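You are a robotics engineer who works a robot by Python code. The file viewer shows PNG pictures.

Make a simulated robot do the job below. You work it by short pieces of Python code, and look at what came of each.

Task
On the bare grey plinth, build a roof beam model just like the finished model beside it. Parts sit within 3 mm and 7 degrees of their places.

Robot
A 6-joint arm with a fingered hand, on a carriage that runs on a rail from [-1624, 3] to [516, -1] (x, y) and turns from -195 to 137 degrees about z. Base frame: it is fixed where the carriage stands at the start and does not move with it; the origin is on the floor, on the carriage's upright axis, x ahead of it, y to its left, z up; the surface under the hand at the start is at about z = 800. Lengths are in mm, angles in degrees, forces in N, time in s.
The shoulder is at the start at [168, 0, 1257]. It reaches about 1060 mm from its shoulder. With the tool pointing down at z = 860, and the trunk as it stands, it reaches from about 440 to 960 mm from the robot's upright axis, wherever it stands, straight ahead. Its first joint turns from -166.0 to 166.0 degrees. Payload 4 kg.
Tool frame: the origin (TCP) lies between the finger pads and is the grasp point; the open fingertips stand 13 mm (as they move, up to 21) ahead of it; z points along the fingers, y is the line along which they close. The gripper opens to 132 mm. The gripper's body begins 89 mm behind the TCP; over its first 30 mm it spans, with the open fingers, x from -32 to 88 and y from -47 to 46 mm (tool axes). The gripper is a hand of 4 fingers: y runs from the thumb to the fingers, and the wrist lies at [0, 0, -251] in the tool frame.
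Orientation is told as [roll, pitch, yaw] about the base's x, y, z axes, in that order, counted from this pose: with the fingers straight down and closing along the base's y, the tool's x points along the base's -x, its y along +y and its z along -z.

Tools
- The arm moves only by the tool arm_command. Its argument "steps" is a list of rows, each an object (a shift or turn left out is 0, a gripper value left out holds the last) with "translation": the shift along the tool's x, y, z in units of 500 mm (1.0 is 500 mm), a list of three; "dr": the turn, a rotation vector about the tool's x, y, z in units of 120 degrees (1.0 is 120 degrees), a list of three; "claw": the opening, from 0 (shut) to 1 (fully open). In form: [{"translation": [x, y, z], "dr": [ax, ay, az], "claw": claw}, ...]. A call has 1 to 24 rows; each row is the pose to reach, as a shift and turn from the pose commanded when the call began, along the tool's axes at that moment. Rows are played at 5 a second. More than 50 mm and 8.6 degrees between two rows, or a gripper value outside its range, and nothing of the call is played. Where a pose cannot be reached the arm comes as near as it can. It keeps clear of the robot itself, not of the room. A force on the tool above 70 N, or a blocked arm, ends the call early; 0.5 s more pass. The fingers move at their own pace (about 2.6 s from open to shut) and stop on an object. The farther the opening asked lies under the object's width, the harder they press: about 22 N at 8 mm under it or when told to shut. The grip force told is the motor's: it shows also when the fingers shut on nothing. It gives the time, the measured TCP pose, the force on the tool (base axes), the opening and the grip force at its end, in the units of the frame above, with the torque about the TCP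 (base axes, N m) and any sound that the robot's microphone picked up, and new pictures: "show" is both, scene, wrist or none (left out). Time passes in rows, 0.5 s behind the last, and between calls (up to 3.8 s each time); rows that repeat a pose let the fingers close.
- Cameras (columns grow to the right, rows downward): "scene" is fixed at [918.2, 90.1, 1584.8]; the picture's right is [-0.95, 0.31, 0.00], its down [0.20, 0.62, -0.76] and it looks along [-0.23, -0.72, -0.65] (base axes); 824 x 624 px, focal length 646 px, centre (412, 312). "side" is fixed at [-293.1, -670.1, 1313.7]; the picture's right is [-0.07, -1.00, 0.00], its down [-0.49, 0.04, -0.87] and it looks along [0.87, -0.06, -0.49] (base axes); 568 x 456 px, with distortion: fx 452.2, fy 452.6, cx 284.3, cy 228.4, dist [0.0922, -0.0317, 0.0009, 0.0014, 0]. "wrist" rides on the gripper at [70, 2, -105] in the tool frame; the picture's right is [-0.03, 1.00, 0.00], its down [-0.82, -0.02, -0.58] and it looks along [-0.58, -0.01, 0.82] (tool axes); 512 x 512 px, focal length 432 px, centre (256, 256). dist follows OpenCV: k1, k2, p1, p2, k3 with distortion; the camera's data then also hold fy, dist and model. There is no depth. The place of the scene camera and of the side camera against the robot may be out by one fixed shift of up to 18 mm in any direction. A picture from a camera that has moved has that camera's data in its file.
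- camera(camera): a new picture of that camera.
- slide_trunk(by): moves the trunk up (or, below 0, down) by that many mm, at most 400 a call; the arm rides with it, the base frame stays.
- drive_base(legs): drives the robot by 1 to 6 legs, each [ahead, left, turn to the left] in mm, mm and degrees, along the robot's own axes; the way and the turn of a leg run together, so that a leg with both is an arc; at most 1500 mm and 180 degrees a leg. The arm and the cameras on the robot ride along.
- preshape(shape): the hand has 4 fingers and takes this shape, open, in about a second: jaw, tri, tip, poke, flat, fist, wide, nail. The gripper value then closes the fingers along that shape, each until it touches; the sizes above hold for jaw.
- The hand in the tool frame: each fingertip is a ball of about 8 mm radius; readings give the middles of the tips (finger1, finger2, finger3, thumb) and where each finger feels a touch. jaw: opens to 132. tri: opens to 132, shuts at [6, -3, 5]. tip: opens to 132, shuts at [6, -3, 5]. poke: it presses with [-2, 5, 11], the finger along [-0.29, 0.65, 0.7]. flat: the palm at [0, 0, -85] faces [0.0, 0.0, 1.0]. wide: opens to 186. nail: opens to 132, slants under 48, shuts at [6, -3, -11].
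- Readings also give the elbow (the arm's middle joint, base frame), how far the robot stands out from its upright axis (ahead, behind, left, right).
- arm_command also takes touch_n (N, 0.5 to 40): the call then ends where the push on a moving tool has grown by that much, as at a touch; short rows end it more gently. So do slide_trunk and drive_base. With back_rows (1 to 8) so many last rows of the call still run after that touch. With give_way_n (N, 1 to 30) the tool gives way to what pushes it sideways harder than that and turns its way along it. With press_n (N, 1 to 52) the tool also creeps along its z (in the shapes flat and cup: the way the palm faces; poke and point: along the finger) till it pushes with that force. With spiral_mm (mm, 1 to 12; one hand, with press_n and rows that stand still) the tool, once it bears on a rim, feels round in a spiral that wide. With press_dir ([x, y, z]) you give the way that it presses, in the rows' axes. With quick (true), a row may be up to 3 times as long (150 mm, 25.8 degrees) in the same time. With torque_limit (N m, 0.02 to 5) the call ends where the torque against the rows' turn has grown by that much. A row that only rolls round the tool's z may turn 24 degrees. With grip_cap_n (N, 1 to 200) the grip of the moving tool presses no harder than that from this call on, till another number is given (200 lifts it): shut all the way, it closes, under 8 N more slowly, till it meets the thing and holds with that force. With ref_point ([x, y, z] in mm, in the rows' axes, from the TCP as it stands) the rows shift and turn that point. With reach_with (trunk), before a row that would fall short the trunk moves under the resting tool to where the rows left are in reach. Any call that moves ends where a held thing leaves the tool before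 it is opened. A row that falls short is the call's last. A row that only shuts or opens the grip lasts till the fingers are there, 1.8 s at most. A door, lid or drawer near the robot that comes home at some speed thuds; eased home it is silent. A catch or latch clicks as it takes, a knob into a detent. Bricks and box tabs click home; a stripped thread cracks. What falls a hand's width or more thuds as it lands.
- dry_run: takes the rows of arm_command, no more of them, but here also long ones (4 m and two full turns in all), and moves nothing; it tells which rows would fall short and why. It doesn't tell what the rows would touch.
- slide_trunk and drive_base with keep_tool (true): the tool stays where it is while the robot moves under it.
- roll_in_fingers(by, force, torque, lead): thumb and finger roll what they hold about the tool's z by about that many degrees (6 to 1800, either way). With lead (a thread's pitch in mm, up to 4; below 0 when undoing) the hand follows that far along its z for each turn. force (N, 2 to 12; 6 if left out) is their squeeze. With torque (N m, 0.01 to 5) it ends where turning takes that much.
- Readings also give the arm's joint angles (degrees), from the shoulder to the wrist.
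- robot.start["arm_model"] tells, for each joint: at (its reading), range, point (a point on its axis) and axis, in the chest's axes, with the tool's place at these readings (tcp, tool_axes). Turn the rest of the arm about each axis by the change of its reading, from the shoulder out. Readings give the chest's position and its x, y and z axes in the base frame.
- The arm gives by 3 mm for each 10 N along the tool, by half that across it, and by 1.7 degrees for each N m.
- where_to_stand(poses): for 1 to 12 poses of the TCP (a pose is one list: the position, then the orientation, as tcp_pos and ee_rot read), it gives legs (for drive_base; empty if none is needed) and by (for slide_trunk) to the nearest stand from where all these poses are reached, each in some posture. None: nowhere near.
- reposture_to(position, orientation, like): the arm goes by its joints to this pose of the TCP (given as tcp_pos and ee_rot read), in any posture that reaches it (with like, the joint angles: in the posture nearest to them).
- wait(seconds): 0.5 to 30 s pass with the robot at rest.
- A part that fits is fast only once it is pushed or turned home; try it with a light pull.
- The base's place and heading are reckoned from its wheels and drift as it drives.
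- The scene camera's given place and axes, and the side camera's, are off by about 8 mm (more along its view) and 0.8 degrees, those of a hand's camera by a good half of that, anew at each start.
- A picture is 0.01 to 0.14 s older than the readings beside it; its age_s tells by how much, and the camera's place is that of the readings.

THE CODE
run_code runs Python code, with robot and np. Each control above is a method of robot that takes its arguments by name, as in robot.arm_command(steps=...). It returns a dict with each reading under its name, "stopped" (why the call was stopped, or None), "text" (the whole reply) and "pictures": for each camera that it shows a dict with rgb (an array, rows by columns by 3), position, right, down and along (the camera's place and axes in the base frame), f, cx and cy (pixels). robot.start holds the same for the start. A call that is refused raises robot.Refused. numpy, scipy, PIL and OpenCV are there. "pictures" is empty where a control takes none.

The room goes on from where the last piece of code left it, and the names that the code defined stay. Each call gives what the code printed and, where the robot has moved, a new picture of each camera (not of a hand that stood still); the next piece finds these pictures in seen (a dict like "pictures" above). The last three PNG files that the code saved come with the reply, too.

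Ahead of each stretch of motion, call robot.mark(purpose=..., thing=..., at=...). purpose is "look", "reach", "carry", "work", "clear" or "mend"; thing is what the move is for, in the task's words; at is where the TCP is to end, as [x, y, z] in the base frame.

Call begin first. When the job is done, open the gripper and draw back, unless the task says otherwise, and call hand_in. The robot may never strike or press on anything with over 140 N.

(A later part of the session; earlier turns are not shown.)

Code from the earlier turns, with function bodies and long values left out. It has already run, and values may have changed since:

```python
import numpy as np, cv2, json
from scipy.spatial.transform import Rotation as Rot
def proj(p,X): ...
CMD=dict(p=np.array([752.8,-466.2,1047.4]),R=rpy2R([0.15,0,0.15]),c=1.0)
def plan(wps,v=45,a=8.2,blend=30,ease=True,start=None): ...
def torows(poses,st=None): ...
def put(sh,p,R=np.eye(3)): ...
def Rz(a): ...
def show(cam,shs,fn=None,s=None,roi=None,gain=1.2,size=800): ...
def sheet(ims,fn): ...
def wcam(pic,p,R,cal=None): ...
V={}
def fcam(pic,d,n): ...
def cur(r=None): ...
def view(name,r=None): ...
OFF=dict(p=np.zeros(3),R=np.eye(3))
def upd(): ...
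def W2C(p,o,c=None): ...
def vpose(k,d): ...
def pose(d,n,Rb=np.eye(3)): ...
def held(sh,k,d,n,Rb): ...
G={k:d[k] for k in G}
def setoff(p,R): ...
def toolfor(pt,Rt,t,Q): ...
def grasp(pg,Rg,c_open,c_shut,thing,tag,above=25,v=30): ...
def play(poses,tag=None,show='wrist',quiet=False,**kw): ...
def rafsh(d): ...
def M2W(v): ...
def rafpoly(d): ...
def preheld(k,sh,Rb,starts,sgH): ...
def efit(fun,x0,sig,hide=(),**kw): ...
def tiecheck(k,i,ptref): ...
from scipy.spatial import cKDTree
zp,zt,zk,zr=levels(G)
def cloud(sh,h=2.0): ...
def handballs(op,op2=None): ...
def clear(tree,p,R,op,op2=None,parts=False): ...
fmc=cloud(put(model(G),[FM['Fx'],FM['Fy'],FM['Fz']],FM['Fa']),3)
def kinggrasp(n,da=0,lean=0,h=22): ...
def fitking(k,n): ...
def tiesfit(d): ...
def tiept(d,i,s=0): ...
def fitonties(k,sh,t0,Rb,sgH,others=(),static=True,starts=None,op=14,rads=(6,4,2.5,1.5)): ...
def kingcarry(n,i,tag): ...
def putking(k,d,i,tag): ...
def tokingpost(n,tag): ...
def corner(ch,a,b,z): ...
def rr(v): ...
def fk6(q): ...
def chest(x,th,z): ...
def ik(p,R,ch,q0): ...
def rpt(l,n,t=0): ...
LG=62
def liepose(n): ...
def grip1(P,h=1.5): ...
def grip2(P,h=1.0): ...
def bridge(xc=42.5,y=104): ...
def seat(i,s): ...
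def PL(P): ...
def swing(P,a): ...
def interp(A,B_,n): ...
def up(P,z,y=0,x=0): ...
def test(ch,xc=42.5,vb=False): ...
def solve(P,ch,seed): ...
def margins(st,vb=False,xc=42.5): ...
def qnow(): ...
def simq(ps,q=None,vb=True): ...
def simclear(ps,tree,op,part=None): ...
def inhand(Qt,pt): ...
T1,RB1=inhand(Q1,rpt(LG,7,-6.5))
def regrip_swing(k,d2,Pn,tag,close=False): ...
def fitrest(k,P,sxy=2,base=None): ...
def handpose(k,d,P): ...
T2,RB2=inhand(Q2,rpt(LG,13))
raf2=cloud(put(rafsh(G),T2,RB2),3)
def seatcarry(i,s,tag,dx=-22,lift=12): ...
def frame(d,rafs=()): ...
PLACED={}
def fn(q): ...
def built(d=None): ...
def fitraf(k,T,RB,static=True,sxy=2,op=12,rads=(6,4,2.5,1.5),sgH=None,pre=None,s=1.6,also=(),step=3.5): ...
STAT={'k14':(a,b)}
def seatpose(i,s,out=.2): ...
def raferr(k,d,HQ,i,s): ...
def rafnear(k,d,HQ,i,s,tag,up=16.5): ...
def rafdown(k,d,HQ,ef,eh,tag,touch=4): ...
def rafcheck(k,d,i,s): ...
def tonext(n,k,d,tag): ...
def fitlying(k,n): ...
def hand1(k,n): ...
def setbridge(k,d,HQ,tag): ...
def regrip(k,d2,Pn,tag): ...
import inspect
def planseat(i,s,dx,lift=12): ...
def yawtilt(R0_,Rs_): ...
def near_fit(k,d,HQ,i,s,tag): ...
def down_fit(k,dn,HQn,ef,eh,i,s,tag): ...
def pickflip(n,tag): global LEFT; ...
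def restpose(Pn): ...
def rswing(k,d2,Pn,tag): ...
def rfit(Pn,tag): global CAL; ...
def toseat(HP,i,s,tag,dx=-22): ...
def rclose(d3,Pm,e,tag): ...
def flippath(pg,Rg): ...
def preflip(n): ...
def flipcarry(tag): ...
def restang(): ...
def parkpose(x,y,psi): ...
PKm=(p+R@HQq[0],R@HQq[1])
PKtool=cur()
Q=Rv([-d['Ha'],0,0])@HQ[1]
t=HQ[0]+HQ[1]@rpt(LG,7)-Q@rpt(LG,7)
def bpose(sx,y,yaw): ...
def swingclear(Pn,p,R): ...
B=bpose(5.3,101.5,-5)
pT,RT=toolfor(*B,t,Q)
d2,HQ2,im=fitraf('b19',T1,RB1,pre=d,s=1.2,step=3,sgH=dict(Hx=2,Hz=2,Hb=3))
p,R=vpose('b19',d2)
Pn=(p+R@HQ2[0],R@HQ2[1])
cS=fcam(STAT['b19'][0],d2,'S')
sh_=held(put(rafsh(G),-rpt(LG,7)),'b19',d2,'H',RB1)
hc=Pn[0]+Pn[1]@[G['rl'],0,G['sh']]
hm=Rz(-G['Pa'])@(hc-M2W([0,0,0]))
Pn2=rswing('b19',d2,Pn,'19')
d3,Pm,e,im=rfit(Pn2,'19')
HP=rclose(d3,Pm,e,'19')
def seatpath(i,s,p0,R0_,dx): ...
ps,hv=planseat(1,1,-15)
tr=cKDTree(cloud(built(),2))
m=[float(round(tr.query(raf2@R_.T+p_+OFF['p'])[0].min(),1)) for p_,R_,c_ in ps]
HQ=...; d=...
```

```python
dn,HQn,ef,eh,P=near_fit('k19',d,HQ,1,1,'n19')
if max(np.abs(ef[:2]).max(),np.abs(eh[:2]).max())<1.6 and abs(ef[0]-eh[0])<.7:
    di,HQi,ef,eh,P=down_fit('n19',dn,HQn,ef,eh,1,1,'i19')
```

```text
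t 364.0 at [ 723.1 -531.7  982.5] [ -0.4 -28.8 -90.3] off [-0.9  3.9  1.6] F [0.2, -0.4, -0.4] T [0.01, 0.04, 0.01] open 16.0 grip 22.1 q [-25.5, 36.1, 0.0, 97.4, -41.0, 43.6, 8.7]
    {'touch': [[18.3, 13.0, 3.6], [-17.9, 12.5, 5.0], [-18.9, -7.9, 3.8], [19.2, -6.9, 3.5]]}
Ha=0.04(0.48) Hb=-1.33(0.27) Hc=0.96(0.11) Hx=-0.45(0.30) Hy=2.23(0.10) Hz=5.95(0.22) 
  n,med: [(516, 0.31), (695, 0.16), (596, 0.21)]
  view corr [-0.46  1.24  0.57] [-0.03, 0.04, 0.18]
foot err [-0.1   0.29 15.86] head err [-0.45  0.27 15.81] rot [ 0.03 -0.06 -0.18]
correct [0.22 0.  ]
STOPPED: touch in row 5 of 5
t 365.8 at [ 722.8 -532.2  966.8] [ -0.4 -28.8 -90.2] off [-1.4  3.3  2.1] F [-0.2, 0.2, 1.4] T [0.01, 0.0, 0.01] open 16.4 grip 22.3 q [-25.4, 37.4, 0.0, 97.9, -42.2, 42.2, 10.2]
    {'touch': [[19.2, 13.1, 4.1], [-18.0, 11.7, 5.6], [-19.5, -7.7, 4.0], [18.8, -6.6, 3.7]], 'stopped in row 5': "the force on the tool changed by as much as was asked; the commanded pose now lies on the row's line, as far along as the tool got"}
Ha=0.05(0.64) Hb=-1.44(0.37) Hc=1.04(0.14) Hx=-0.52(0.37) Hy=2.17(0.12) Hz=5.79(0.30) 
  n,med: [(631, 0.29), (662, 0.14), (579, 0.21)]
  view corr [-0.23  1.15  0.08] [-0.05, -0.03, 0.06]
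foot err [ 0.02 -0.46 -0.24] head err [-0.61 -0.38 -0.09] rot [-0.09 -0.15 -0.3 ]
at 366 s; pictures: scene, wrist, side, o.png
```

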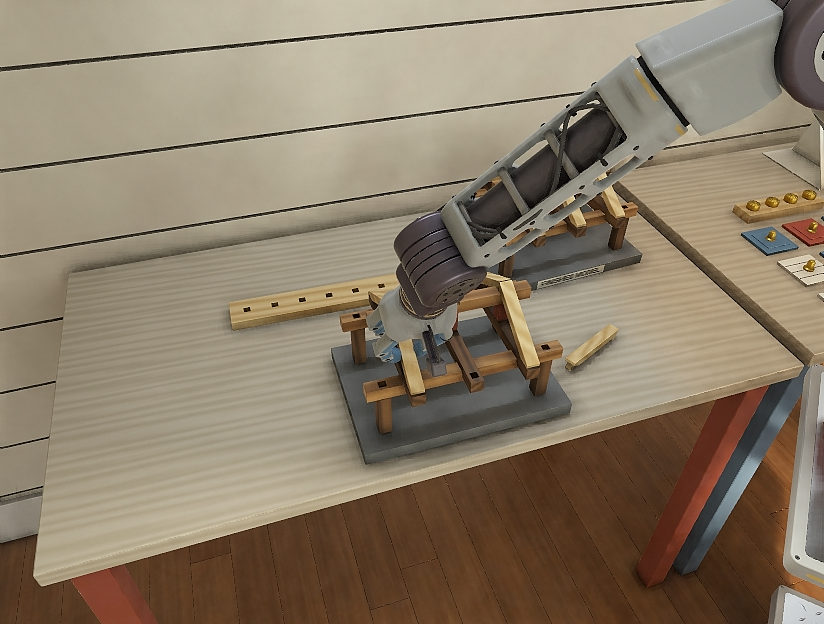

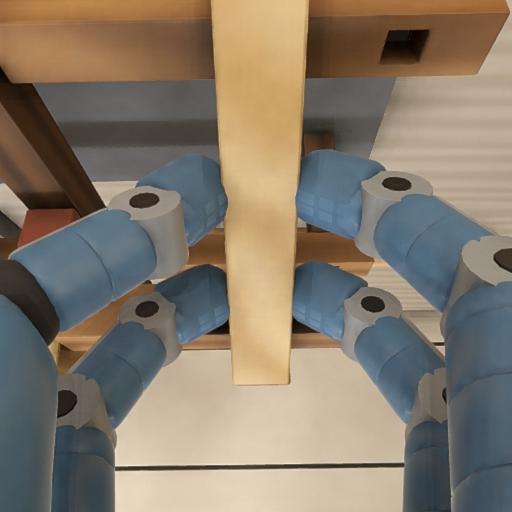

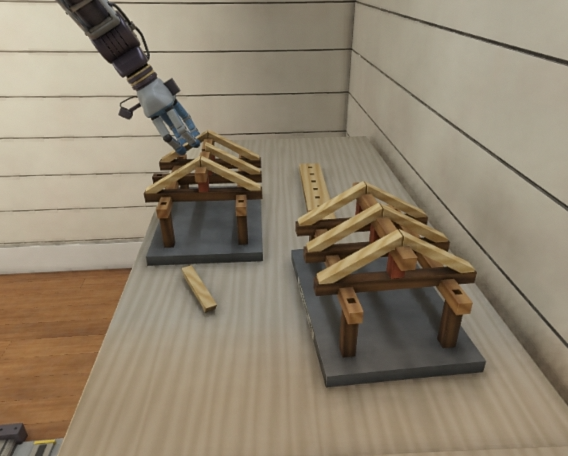

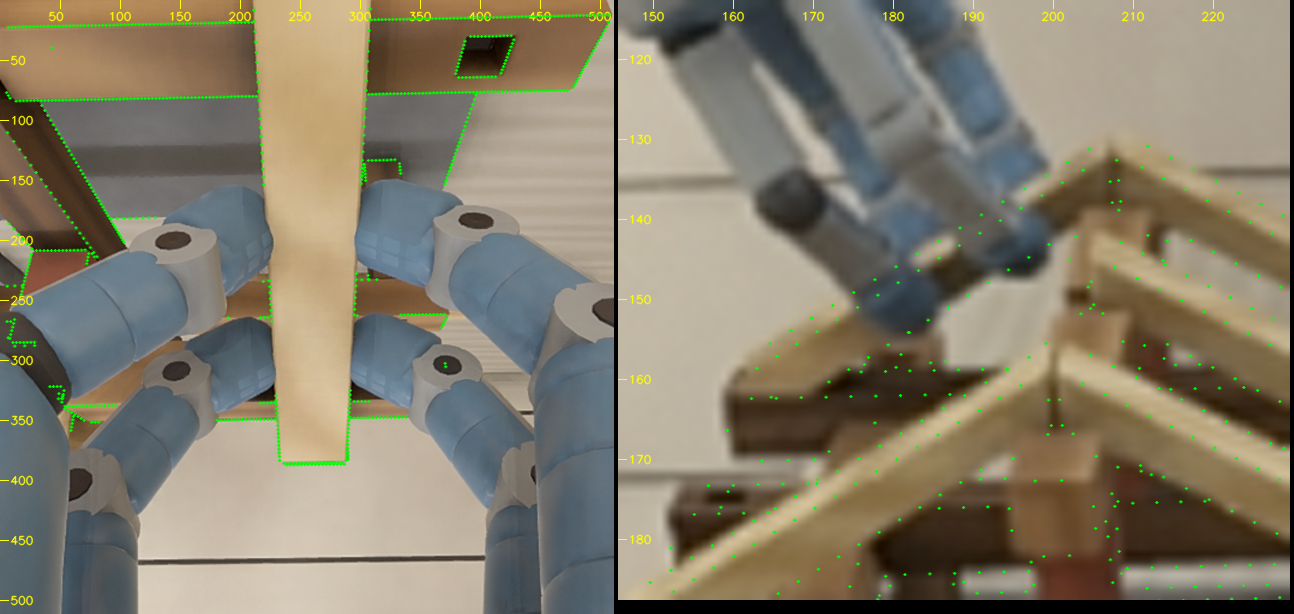

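```python
PLACED[(1,1)]=seatpose(1,1)
p,R=vpose('i19',di); setoff(p,R); pg,Rg=grip2(PKm); mid=yawtilt(R,Rg); print(pg,PKtool[0])
w=[W2C(p+[-8,12,58],mid(.04,.06),.24),W2C([560,-510,1036],mid(.45,.5),.25),W2C([392,-556,1005],mid(.9,.95),.27),W2C(pg+[4,0,110],Rg,.27),W2C(pg+[0,0,42],Rg,.27)]
ps=plan([(CMD['p']+[0,3,14],CMD['R'],.24)],v=15,ease=False,start=dict(p=CMD['p'],R=CMD['R'],c=.24)); ps+=plan(w,start=dict(p=ps[-1][0],R=ps[-1][1],c=.24),blend=60,a=7.8)
Qs=simq(ps); tr=cKDTree(np.vstack([cloud(built(),2.5),fmc,cloud(put(rafsh(G),*PKm),2)])); cl=[min(clear(tr,p_+OFF['p'],R_,c_*132)) for p_,R_,c_ in ps]; print(cl); assert min(cl[1:])>12 and cl[0]>4
assert 'every row is in reach' in robot.dry_run(steps=torows(ps))['text']
robot.mark(purpose='clear',thing='rafter',at=(p+[0,0,40]).round(1).tolist())
play([(CMD['p'],CMD['R'],.24)],None,show='none',quiet=True)
robot.mark(purpose='reach',thing='rafter',at=pg.round(1).tolist())
r=play(ps,'v20'); view('v20')
c=wcam(*V['v20']); sh=put(rafsh(G),-rpt(LG,7)); c0=PKm[0]+PKm[1]@rpt(LG,7)
fn=lambda d:[(c,put(sh,c0+pose(d,'A')[0],pose(d,'A')[1]@PKm[1]))]
dd=efit(fn,dict(Ax=0,Ay=0,Az=0,Aa=0,Ab=0,Ac=0),dict(Ax=1.5,Ay=1.5,Az=.5,Aa=.3,Ab=.3,Ac=2),rads=(7,5,3,2,1.5))
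t_,Q_=pose(dd,'A'); PK2=(c0+t_-Q_@PKm[1]@rpt(LG,7),Q_@PKm[1]); sheet([show(c,fn(dd)[0][1],roi=(0,0,512,512),s=1.4)],'/tmp/o.png'); print(grip2(PK2)[0],cur()[0])
```

```text
[ 364.11 -575.94  818.53] [ 363.27 -574.83  818.11]
rows 15 err 0.0 margin [139.  81.  19. 122.  66. 162.] max step [7. 5. 4. 5. 6. 3.] min|j6| 20.0 end [ 18.  32. 128.   4.  20.  -5.]
[5.7, 21.8, 41.1, 50.5, 47.0, 49.7, 37.4, 37.0, 38.9, 60.6, 82.4, 92.0, 78.6, 45.7, 31.5]
t 370.8 at [ 364.8 -577.1  859.3] [  -0.2    1.4 -154.9] off [-0.9  3.2  1. ] F [-0.3, 0.3, 0.4] T [0.03, 0.03, 0.0] open 34.6 grip 0.1 q [18.3, 31.9, 0.0, 128.8, 4.3, 19.4, -4.3]
Ax=-0.22(0.48) Ay=-0.50(0.23) Az=0.11(0.46) Aa=-0.00(0.30) Ab=0.00(0.30) Ac=-0.04(0.19)
  n,med: [(150, 0.22)]
[ 363.9  -576.44  818.64] [ 364.79 -577.13  859.26]
at 371 s; pictures: scene, wrist, side, o.png
```

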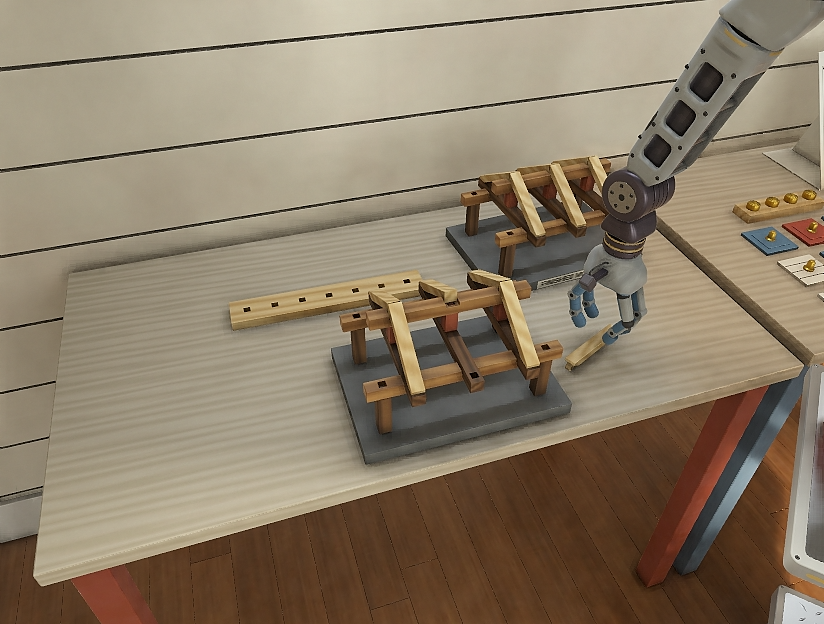

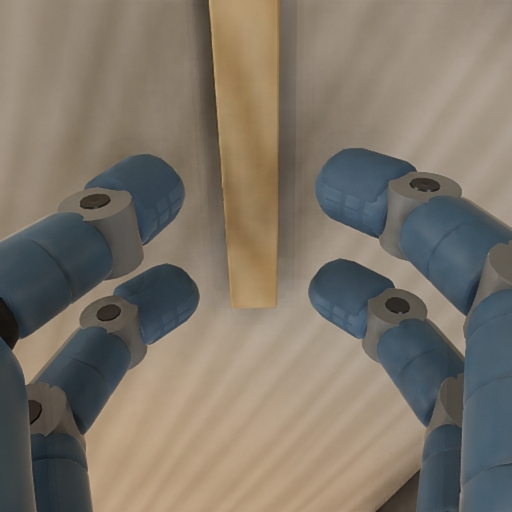

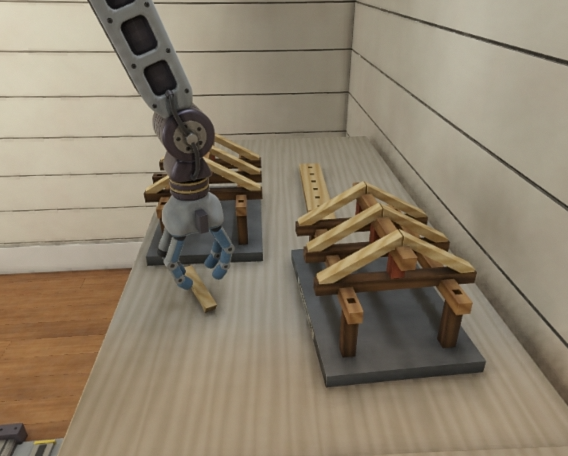

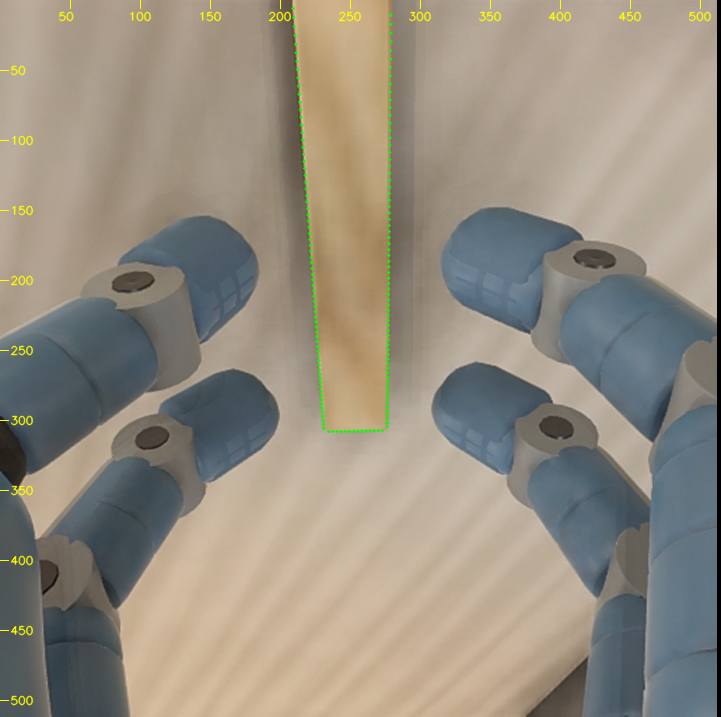

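```python
upd(); pg,Rg=grip2(PK2); pg=pg-[0,0,.7]
r=grasp(pg,Rg,.25,.03,'rafter','c20',v=26); view('c20'); print(cur()[0]-pg); assert all(r['touch'])
p,R=cur(); cH=R.T@(PK2[0]+PK2[1]@rpt(LG,7)-p); print(cH)
HP=preheld('c20',put(rafsh(G),-rpt(LG,7)),RB2,[(cH[0],y,cH[2]-.3,0,-.3,c_) for y in(-1,.5,2) for c_ in(-1.2,.5)],dict(Hx=.5,Hy=1.5,Hz=.5,Ha=.5,Hb=.5,Hc=1.5)); print({a:round(float(v),2) for a,v in HP.items()})
upd()
def seatpath(i,s,p0,R0_,dx):
    ps_,Rs_=grip2(seat(i,s)); mid=yawtilt(R0_,Rs_); hv=ps_+[dx,4,33]
    return [(p0+[0,0,70],mid(0,0)),([388,-545,1000],mid(.35,.15)),([520,-505,1046],mid(.8,.7)),(hv+[-8,8,30],mid(.97,.96)),(hv,Rs_)],hv
ps,hv=planseat(0,1,-15); tr=cKDTree(np.vstack([cloud(built(),2),fmc])); Qs=simq(ps)
for (p_,R_,c_),q_ in zip(ps,Qs[1:]): p_=p_+OFF['p']; print(p_.round(0),clear(tr,p_,R_,19),round(tr.query(raf2@R_.T+p_)[0].min(),1),q_.round(0))
pS,RS=grip2(seat(0,1)); print(clear(tr,pS,RS,19),clear(tr,pS,RS,32))
```

```text
t 373.3 at [ 365.1 -576.5  818.3] [  -0.2    1.4 -155.4] off [0.3 3.2 1.3] F [1.3, 0.6, 0.1] T [-0.04, 0.03, -0.01] open 15.9 grip 22.2 q [18.3, 37.7, 0.0, 128.4, 5.8, 14.1, -5.4]
    {'touch': [[19.5, 10.0, 4.5], [-18.3, 8.8, 5.2], [-19.5, -10.9, 3.9], [19.0, -9.8, 5.0]]}
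[ 1.2  -0.04  0.32]
[-1.06 -0.54  5.59]
{'Hx': -1.13, 'Hy': -0.64, 'Hz': 4.94, 'Ha': -0.03, 'Hb': -0.28, 'Hc': 1.63}
rows 14 err 0.0 margin [142.  80.  18. 115.  74. 157.] max step [6. 6. 4. 6. 6. 4.] min|j6| 14.0 end [-22.  25. 115. -49.  37.  15.]
[ 365. -576.  830.] [72.7, 72.2, 86.5, 108.7, 61.7] 34.9 [ 19.  36. 128.   6.  16.  -6.]
[ 365. -576.  855.] [82.0, 81.8, 91.8, 115.6, 66.2] 40.0 [ 19.  33. 128.   5.  19.  -5.]
[ 367. -573.  898.] [92.8, 85.7, 100.6, 132.0, 75.2] 59.8 [ 18.  27. 128.   3.  25.  -4.]
[ 375. -564.  934.] [96.1, 89.6, 99.8, 146.4, 93.4] 49.5 [ 15.  22. 129.  -1.  29.  -6.]
[ 382. -553.  971.] [88.1, 84.2, 111.6, 167.0, 121.4] 58.1 [ 13.  17. 129.  -3.  34.  -8.]
[ 395. -544. 1000.] [81.4, 80.9, 125.4, 184.4, 146.4] 73.7 [ 10.  13. 128.  -6.  38. -10.]
[ 422. -535. 1012.] [66.3, 65.8, 125.7, 184.5, 154.6] 70.4 [  4.  12. 128. -12.  38.  -6.]
[ 451. -526. 1022.] [61.8, 62.0, 128.8, 185.2, 154.1] 72.2 [ -2.  12. 127. -17.  39.  -3.]
[ 480. -517. 1032.] [56.6, 64.7, 134.3, 191.6, 153.2] 62.9 [ -8.  12. 125. -23.  40.   1.]
[ 509. -509. 1042.] [59.9, 68.4, 145.9, 202.5, 156.6] 61.5 [-13.  12. 124. -28.  41.   3.]
[ 550. -509. 1041.] [56.8, 71.2, 150.4, 203.4, 154.6] 50.1 [-17.  15. 121. -34.  41.   6.]
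[ 594. -515. 1034.] [51.9, 66.1, 145.1, 198.5, 151.2] 47.7 [-21.  19. 117. -40.  41.   9.]
[ 621. -522. 1015.] [37.3, 50.3, 128.1, 180.8, 131.6] 27.4 [-22.  23. 115. -46.  39.  13.]
[ 625. -526. 1000.] [27.7, 39.8, 114.2, 167.6, 117.4] 13.2 [-22.  25. 115. -49.  37.  15.]
[12.2, 19.4, 88.4, 141.4, 88.5] [12.2, 19.4, 88.4, 141.4, 88.5]
at 373 s; pictures: scene, wrist, side
```

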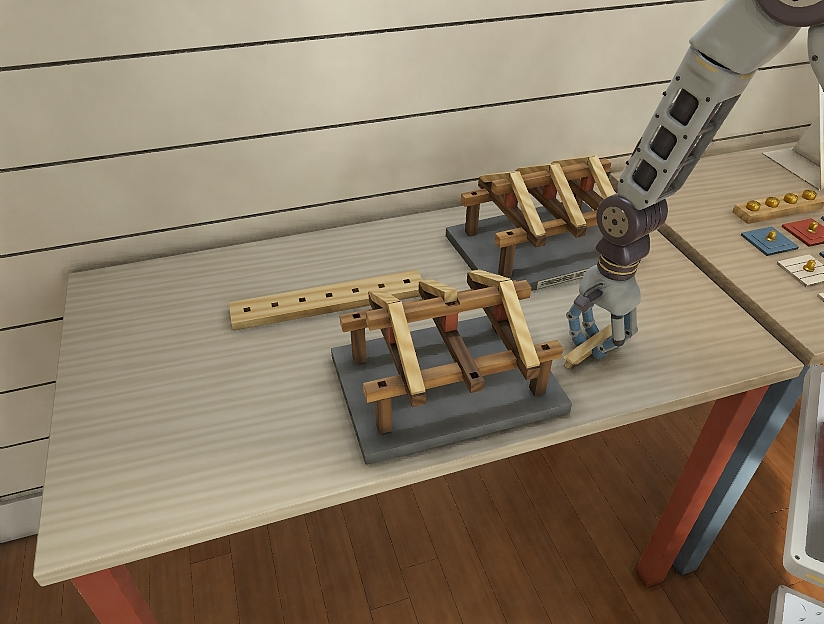

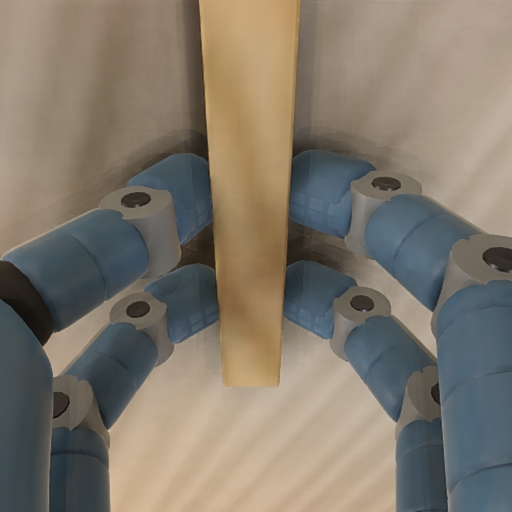

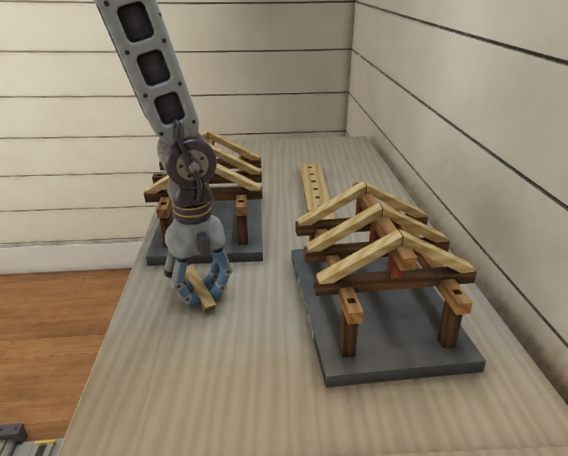

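```python
def seatpath(i,s,p0,R0_,dx):
    ps_,Rs_=grip2(seat(i,s)); mid=yawtilt(R0_,Rs_); hv=ps_+[dx,4,33]
    return [(p0+[0,0,70],mid(0,0)),([392,-545,990],mid(.35,.15)),([520,-505,1032],mid(.8,.7)),(hv+[-8,8,24],mid(.97,.96)),(hv,Rs_)],hv
d,HQ=toseat(HP,0,1,'20',dx=-15)
```

```text
rows 14 err 0.0 margin [142.  80.  18. 115.  75. 157.] max step [6. 6. 4. 6. 6. 4.] min|j6| 14.0 end [-22.  25. 115. -49.  37.  15.]
clear [ 24.6  36.4  90.3 115.2  65.9]  part 10.8
t 376.6 at [ 625.7 -525.7 1001.9] [ -0.1 -30.  -90.5] off [0.8 3.2 2.8] F [0.3, -1.2, 0.4] T [-0.01, 0.03, 0.02] open 15.8 grip 21.5 q [-22.5, 24.9, 0.0, 115.0, -48.6, 37.7, 14.9]
    {'touch': [[18.0, 10.3, 4.2], [-17.5, 8.5, 5.4], [-18.9, -10.9, 5.4], [19.7, -10.0, 4.3]]}
off hover [0.53 0.04 1.49]
Ha=-0.14(0.75) Hb=-1.05(0.45) Hc=1.63(0.13) Hx=-0.80(0.48) Hy=-0.45(0.13) Hz=6.12(0.34) 
  n,med: [(745, 0.34), (818, 0.17), (626, 0.21)]
  view corr [-0.09  1.89  0.85] [-0.01, 0.16, -0.0]
at 377 s; pictures: scene, wrist, side, o.png
```

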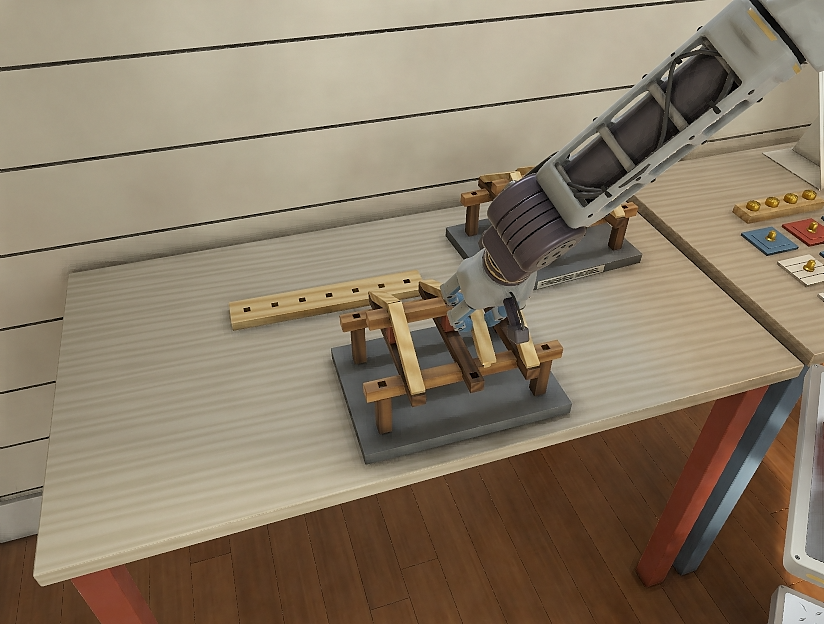

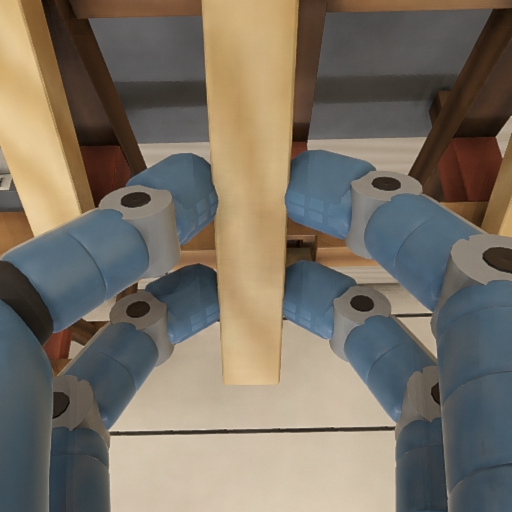

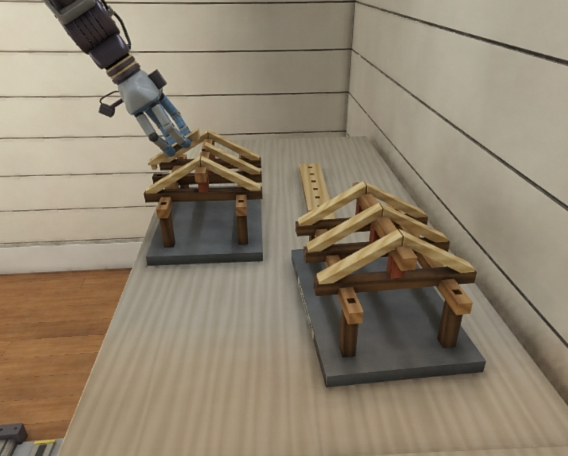

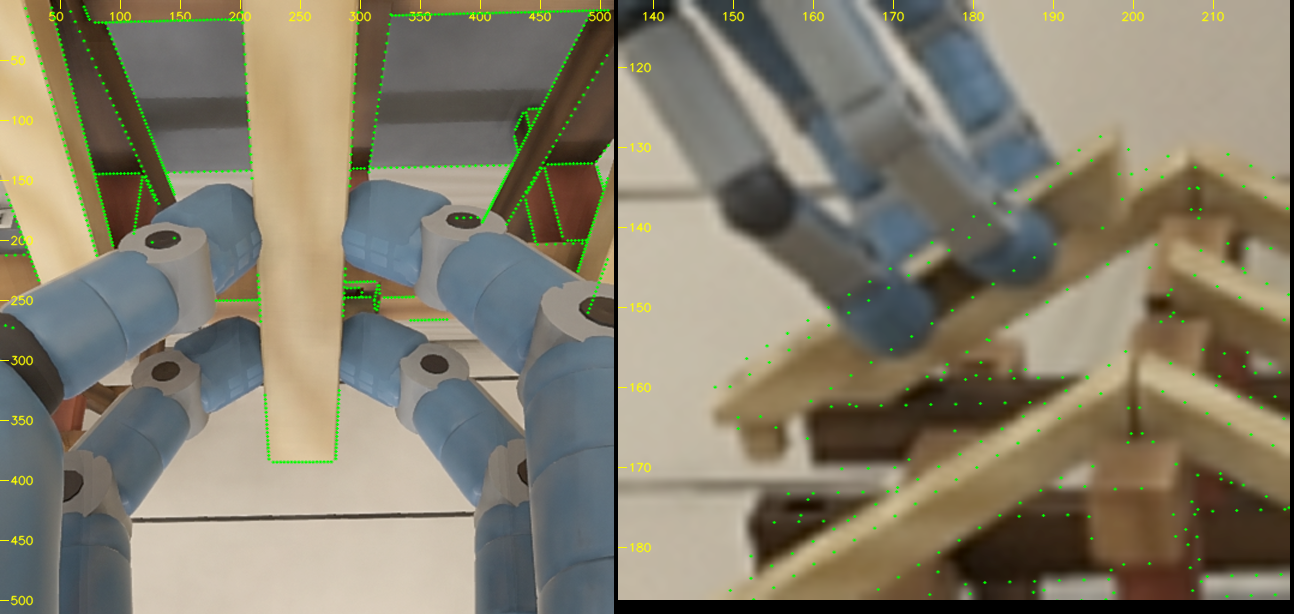

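```python
res=[]
for hx,hz,hb in [(0,7,-3),(1,8,-4),(-1,7,-2)]:
    pre={**{a:d[a] for a in d if a[0]=='H'},'Hx':hx,'Hz':hz,'Hb':hb}
    res.append(fitraf('k20',T2,RB2,pre=pre,op=19,sgH=dict(Hx=2.5,Hz=2.5,Hb=4,Ha=.8),rads=(5,3.5,2.5,1.5),step=3,s=1.2))
d,HQ,im=res[0]
cS=fcam(STAT['k20'][0],d,'S'); sh_=held(put(rafsh(G),-rpt(LG,7)),'k20',d,'H',RB2)
sheet(im+[show(cS,sh_,roi=(450,290,520,380),s=6)],'/tmp/o.png')
```

```text
Ha=-0.24(0.74) Hb=-2.55(0.41) Hc=1.65(0.16) Hx=0.26(0.55) Hy=-0.48(0.13) Hz=6.58(0.38) 
  n,med: [(814, 0.45), (979, 0.15), (720, 0.2)]
  view corr [-0.25  1.94  0.91] [0.0, 0.12, 0.03]
Ha=-0.24(0.74) Hb=-2.66(0.43) Hc=1.62(0.16) Hx=0.31(0.57) Hy=-0.50(0.13) Hz=6.63(0.39) 
  n,med: [(813, 0.45), (979, 0.15), (720, 0.2)]
  view corr [-0.26  1.95  0.92] [0.01, 0.13, 0.02]
Ha=-0.24(0.74) Hb=-2.51(0.41) Hc=1.65(0.16) Hx=0.16(0.55) Hy=-0.47(0.13) Hz=6.62(0.38) 
  n,med: [(813, 0.45), (979, 0.15), (720, 0.2)]
  view corr [-0.26  1.96  0.92] [0.0, 0.12, 0.03]
at 377 s; pictures: o.png
```

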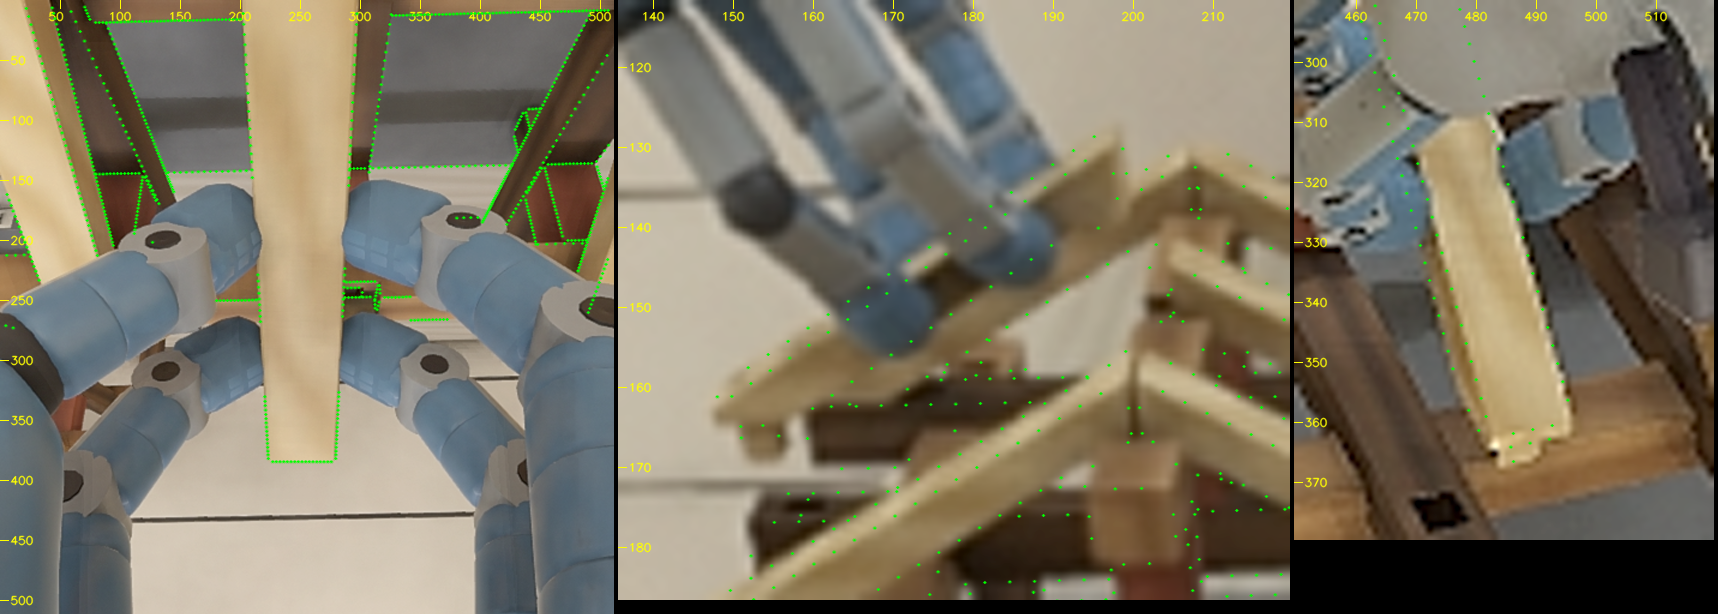

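```python
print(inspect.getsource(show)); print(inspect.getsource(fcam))
def outline(cam,P,roi,s=14,gain=1.0):
    img=cam['rgb'] if isinstance(cam,dict) and 'rgb' in cam else None
    x0,y0,x1,y1=roi; a=cv2.resize(np.clip(img[y0:y1,x0:x1]*gain,0,255).astype(np.uint8),None,fx=s,fy=s,interpolation=cv2.INTER_CUBIC)
    return a
cD=fcam(STAT['k20'][1],d,'D'); print(type(cD), cD.keys() if isinstance(cD,dict) else None); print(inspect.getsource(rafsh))
```

```text
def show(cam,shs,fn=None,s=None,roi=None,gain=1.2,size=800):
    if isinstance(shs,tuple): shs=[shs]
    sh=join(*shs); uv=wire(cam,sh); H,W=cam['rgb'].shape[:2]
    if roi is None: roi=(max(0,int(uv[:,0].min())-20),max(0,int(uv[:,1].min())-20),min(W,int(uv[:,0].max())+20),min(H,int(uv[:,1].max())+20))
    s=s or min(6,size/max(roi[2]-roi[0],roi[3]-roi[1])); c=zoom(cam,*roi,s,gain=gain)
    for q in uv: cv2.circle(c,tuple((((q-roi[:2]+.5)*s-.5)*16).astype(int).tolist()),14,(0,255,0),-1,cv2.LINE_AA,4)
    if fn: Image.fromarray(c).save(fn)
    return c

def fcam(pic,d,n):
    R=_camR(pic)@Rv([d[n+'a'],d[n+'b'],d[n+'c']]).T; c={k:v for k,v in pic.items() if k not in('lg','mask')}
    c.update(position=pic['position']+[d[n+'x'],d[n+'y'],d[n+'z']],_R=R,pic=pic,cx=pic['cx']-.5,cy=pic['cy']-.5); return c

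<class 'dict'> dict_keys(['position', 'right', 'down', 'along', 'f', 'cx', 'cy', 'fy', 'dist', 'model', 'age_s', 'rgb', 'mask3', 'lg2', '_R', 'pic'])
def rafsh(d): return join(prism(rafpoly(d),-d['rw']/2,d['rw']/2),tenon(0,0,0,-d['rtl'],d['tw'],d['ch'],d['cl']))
at 377 s; pictures: none, as the robot has not moved
```

```python
def outl(cam,P,roi,s=16):
    x0,y0,x1,y1=roi; a=cv2.resize(cam['rgb'][y0:y1,x0:x1],None,fx=s,fy=s,interpolation=cv2.INTER_CUBIC).copy()
    poly=np.array(rafpoly(G)); 
    for yy,col in((-G['rw']/2,(0,255,0)),(G['rw']/2,(255,0,0))):
        X=np.c_[poly[:,0],np.full(len(poly),yy),poly[:,1]]@P[1].T+P[0]; uv=proj(cam,X)
        cv2.polylines(a,[(((uv-[x0,y0]+.5)*s-.5)*16).astype(np.int32)],True,col,1,cv2.LINE_AA,4)
    w=G['tw']/2
    X=np.array([[-w,0,0],[-w,0,-10.3],[-3.5,0,-13],[3.5,0,-13],[w,0,-10.3],[w,0,0]])@P[1].T+P[0]; uv=proj(cam,X)
    cv2.polylines(a,[(((uv-[x0,y0]+.5)*s-.5)*16).astype(np.int32)],False,(0,0,255),1,cv2.LINE_AA,4)
    return a
p,R=vpose('k20',d); P20=(p+R@HQ[0],R@HQ[1])
d19,HQ19,_=fitraf('k19',T2,RB2,pre=dict(Hx=-.4,Hy=2.2,Hz=6,Ha=0,Hb=-1.3,Hc=.8),op=19,sgH=dict(Hx=2.5,Hz=2.5,Hb=4,Ha=.8),rads=(5,3.5,2.5,1.5),step=3,s=1.2)
p,R=vpose('k19',d19); P19=(p+R@HQ19[0],R@HQ19[1])
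sheet([outl(cD,P20,(143,122,203,174),s=14),outl(fcam(STAT['k19'][1],d19,'D'),P19,(150,110,210,162),s=14)],'/tmp/o.png')
```

```text
Ha=-0.10(0.75) Hb=-1.38(0.42) Hc=0.84(0.13) Hx=-0.37(0.58) Hy=2.18(0.13) Hz=5.92(0.39) 
  n,med: [(556, 0.26), (861, 0.17), (724, 0.21)]
  view corr [-0.47  1.59  0.24] [0.04, 0.08, 0.02]
at 377 s; pictures: o.png
```

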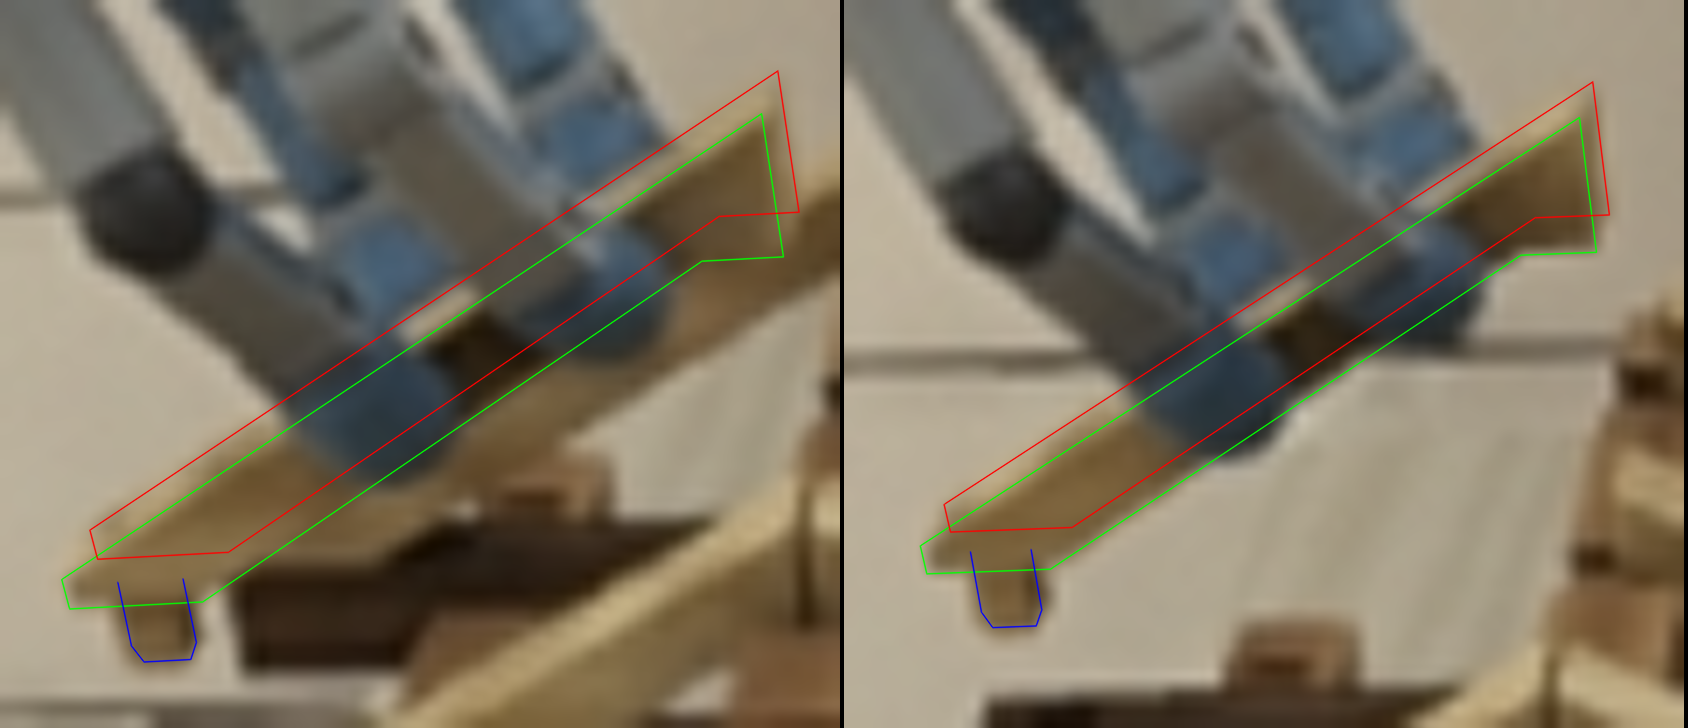

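```python
rafnear('k20',d,HQ,0,1,'n20')
dn,HQn,im=fitraf('n20',T2,RB2,pre=d,op=19,sgH=dict(Hx=.7,Hy=.3,Hz=.6,Hb=1,Ha=.5,Hc=.3),rads=(4,2.5,1.5),s=1.2)
ef,eh,P=raferr('n20',dn,HQn,0,1)
sheet([im[0],outl(fcam(STAT['n20'][1],dn,'D'),P,(145,130,210,182),s=12)],'/tmp/o.png')
```

```text
t 377.6 at [ 639.3 -531.2  983.3] [ -0.5 -28.  -89.5] off [-0.8  3.8  2.3] F [0.5, -1.5, -0.4] T [-0.03, 0.0, 0.0] open 15.8 grip 21.9 q [-21.7, 28.0, 0.0, 112.4, -46.0, 36.3, 11.4]
    {'touch': [[19.1, 10.4, 4.2], [-18.5, 9.1, 3.9], [-19.0, -11.6, 5.4], [20.0, -9.8, 5.0]]}
Ha=-0.26(0.47) Hb=-2.29(0.39) Hc=1.61(0.13) Hx=0.25(0.49) Hy=-0.46(0.10) Hz=6.37(0.31) 
  n,med: [(645, 0.27), (765, 0.16), (592, 0.21)]
  view corr [-0.02  0.72  0.59] [0.03, 0.05, -0.02]
foot err [-0.98 -0.59 15.9 ] head err [-1.46 -0.57 15.94] rot [-0.03 -0.54 -0.02]
at 378 s; pictures: scene, wrist, side, o.png
```

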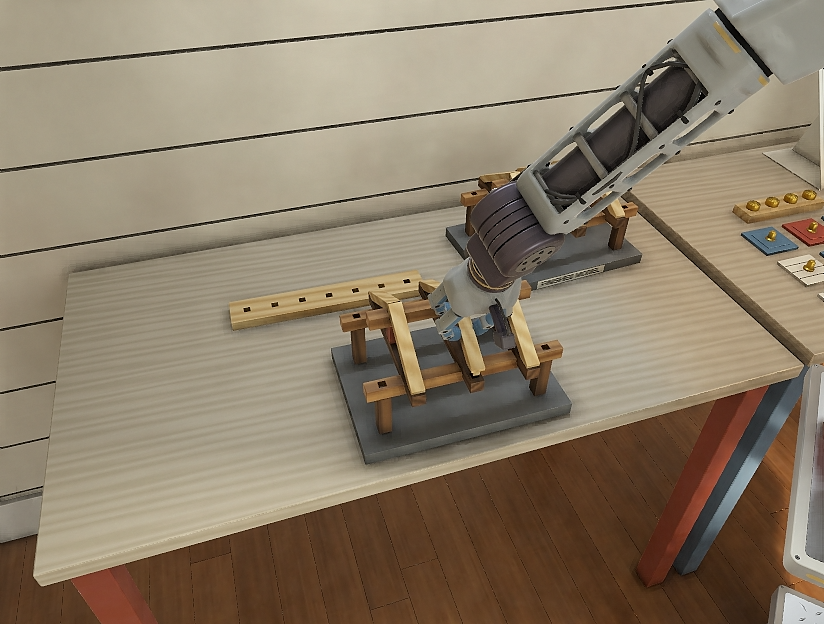

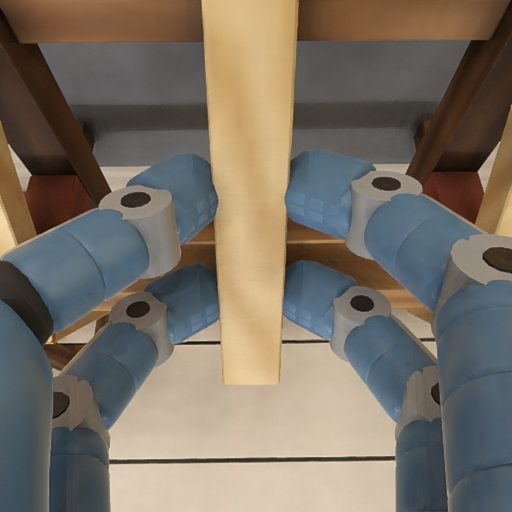

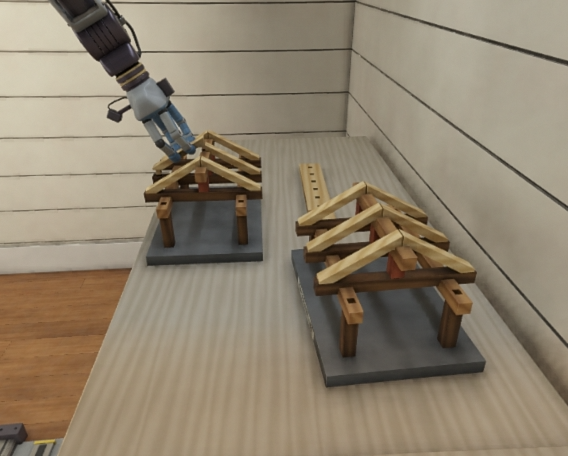

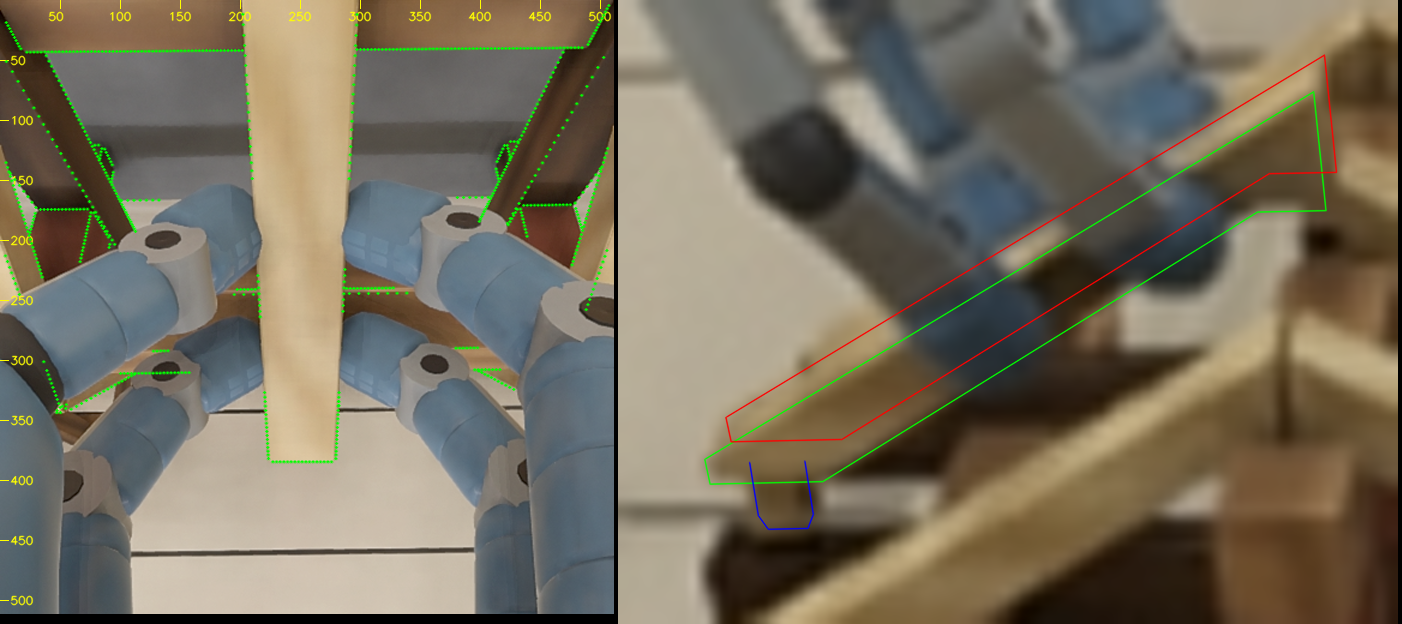

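```python
di,HQi,ef,eh,P=down_fit('n20',dn,HQn,ef+[-.3,0,0],eh+[-.2,0,0],0,1,'i20')
```

```text
correct [1.05 0.37]
STOPPED: touch in row 5 of 5
t 379.4 at [ 640.3 -531.   967. ] [ -0.5 -28.  -89.4] off [-0.9  3.6  2.9] F [-1.0, 0.7, 1.1] T [0.02, 0.05, 0.01] open 16.0 grip 21.9 q [-21.8, 29.7, 0.0, 112.7, -48.0, 35.0, 13.9]
    {'touch': [[19.2, 9.6, 3.4], [-18.0, 8.7, 4.8], [-18.7, -11.4, 4.4], [18.7, -9.3, 4.9]], 'stopped in row 5': "the force on the tool changed by as much as was asked; the commanded pose now lies on the row's line, as far along as the tool got"}
Ha=-0.28(0.63) Hb=-2.14(0.35) Hc=1.65(0.14) Hx=0.26(0.36) Hy=-0.47(0.12) Hz=6.34(0.29) 
  n,med: [(691, 0.39), (750, 0.15), (588, 0.21)]
  view corr [0.28 1.33 0.87] [0.04, 0.08, 0.0]
foot err [0.27 0.33 0.08] head err [-0.16  0.23 -0.12] rot [ 0.11 -0.56  0.02]
at 379 s; pictures: scene, wrist, side, o.png
```

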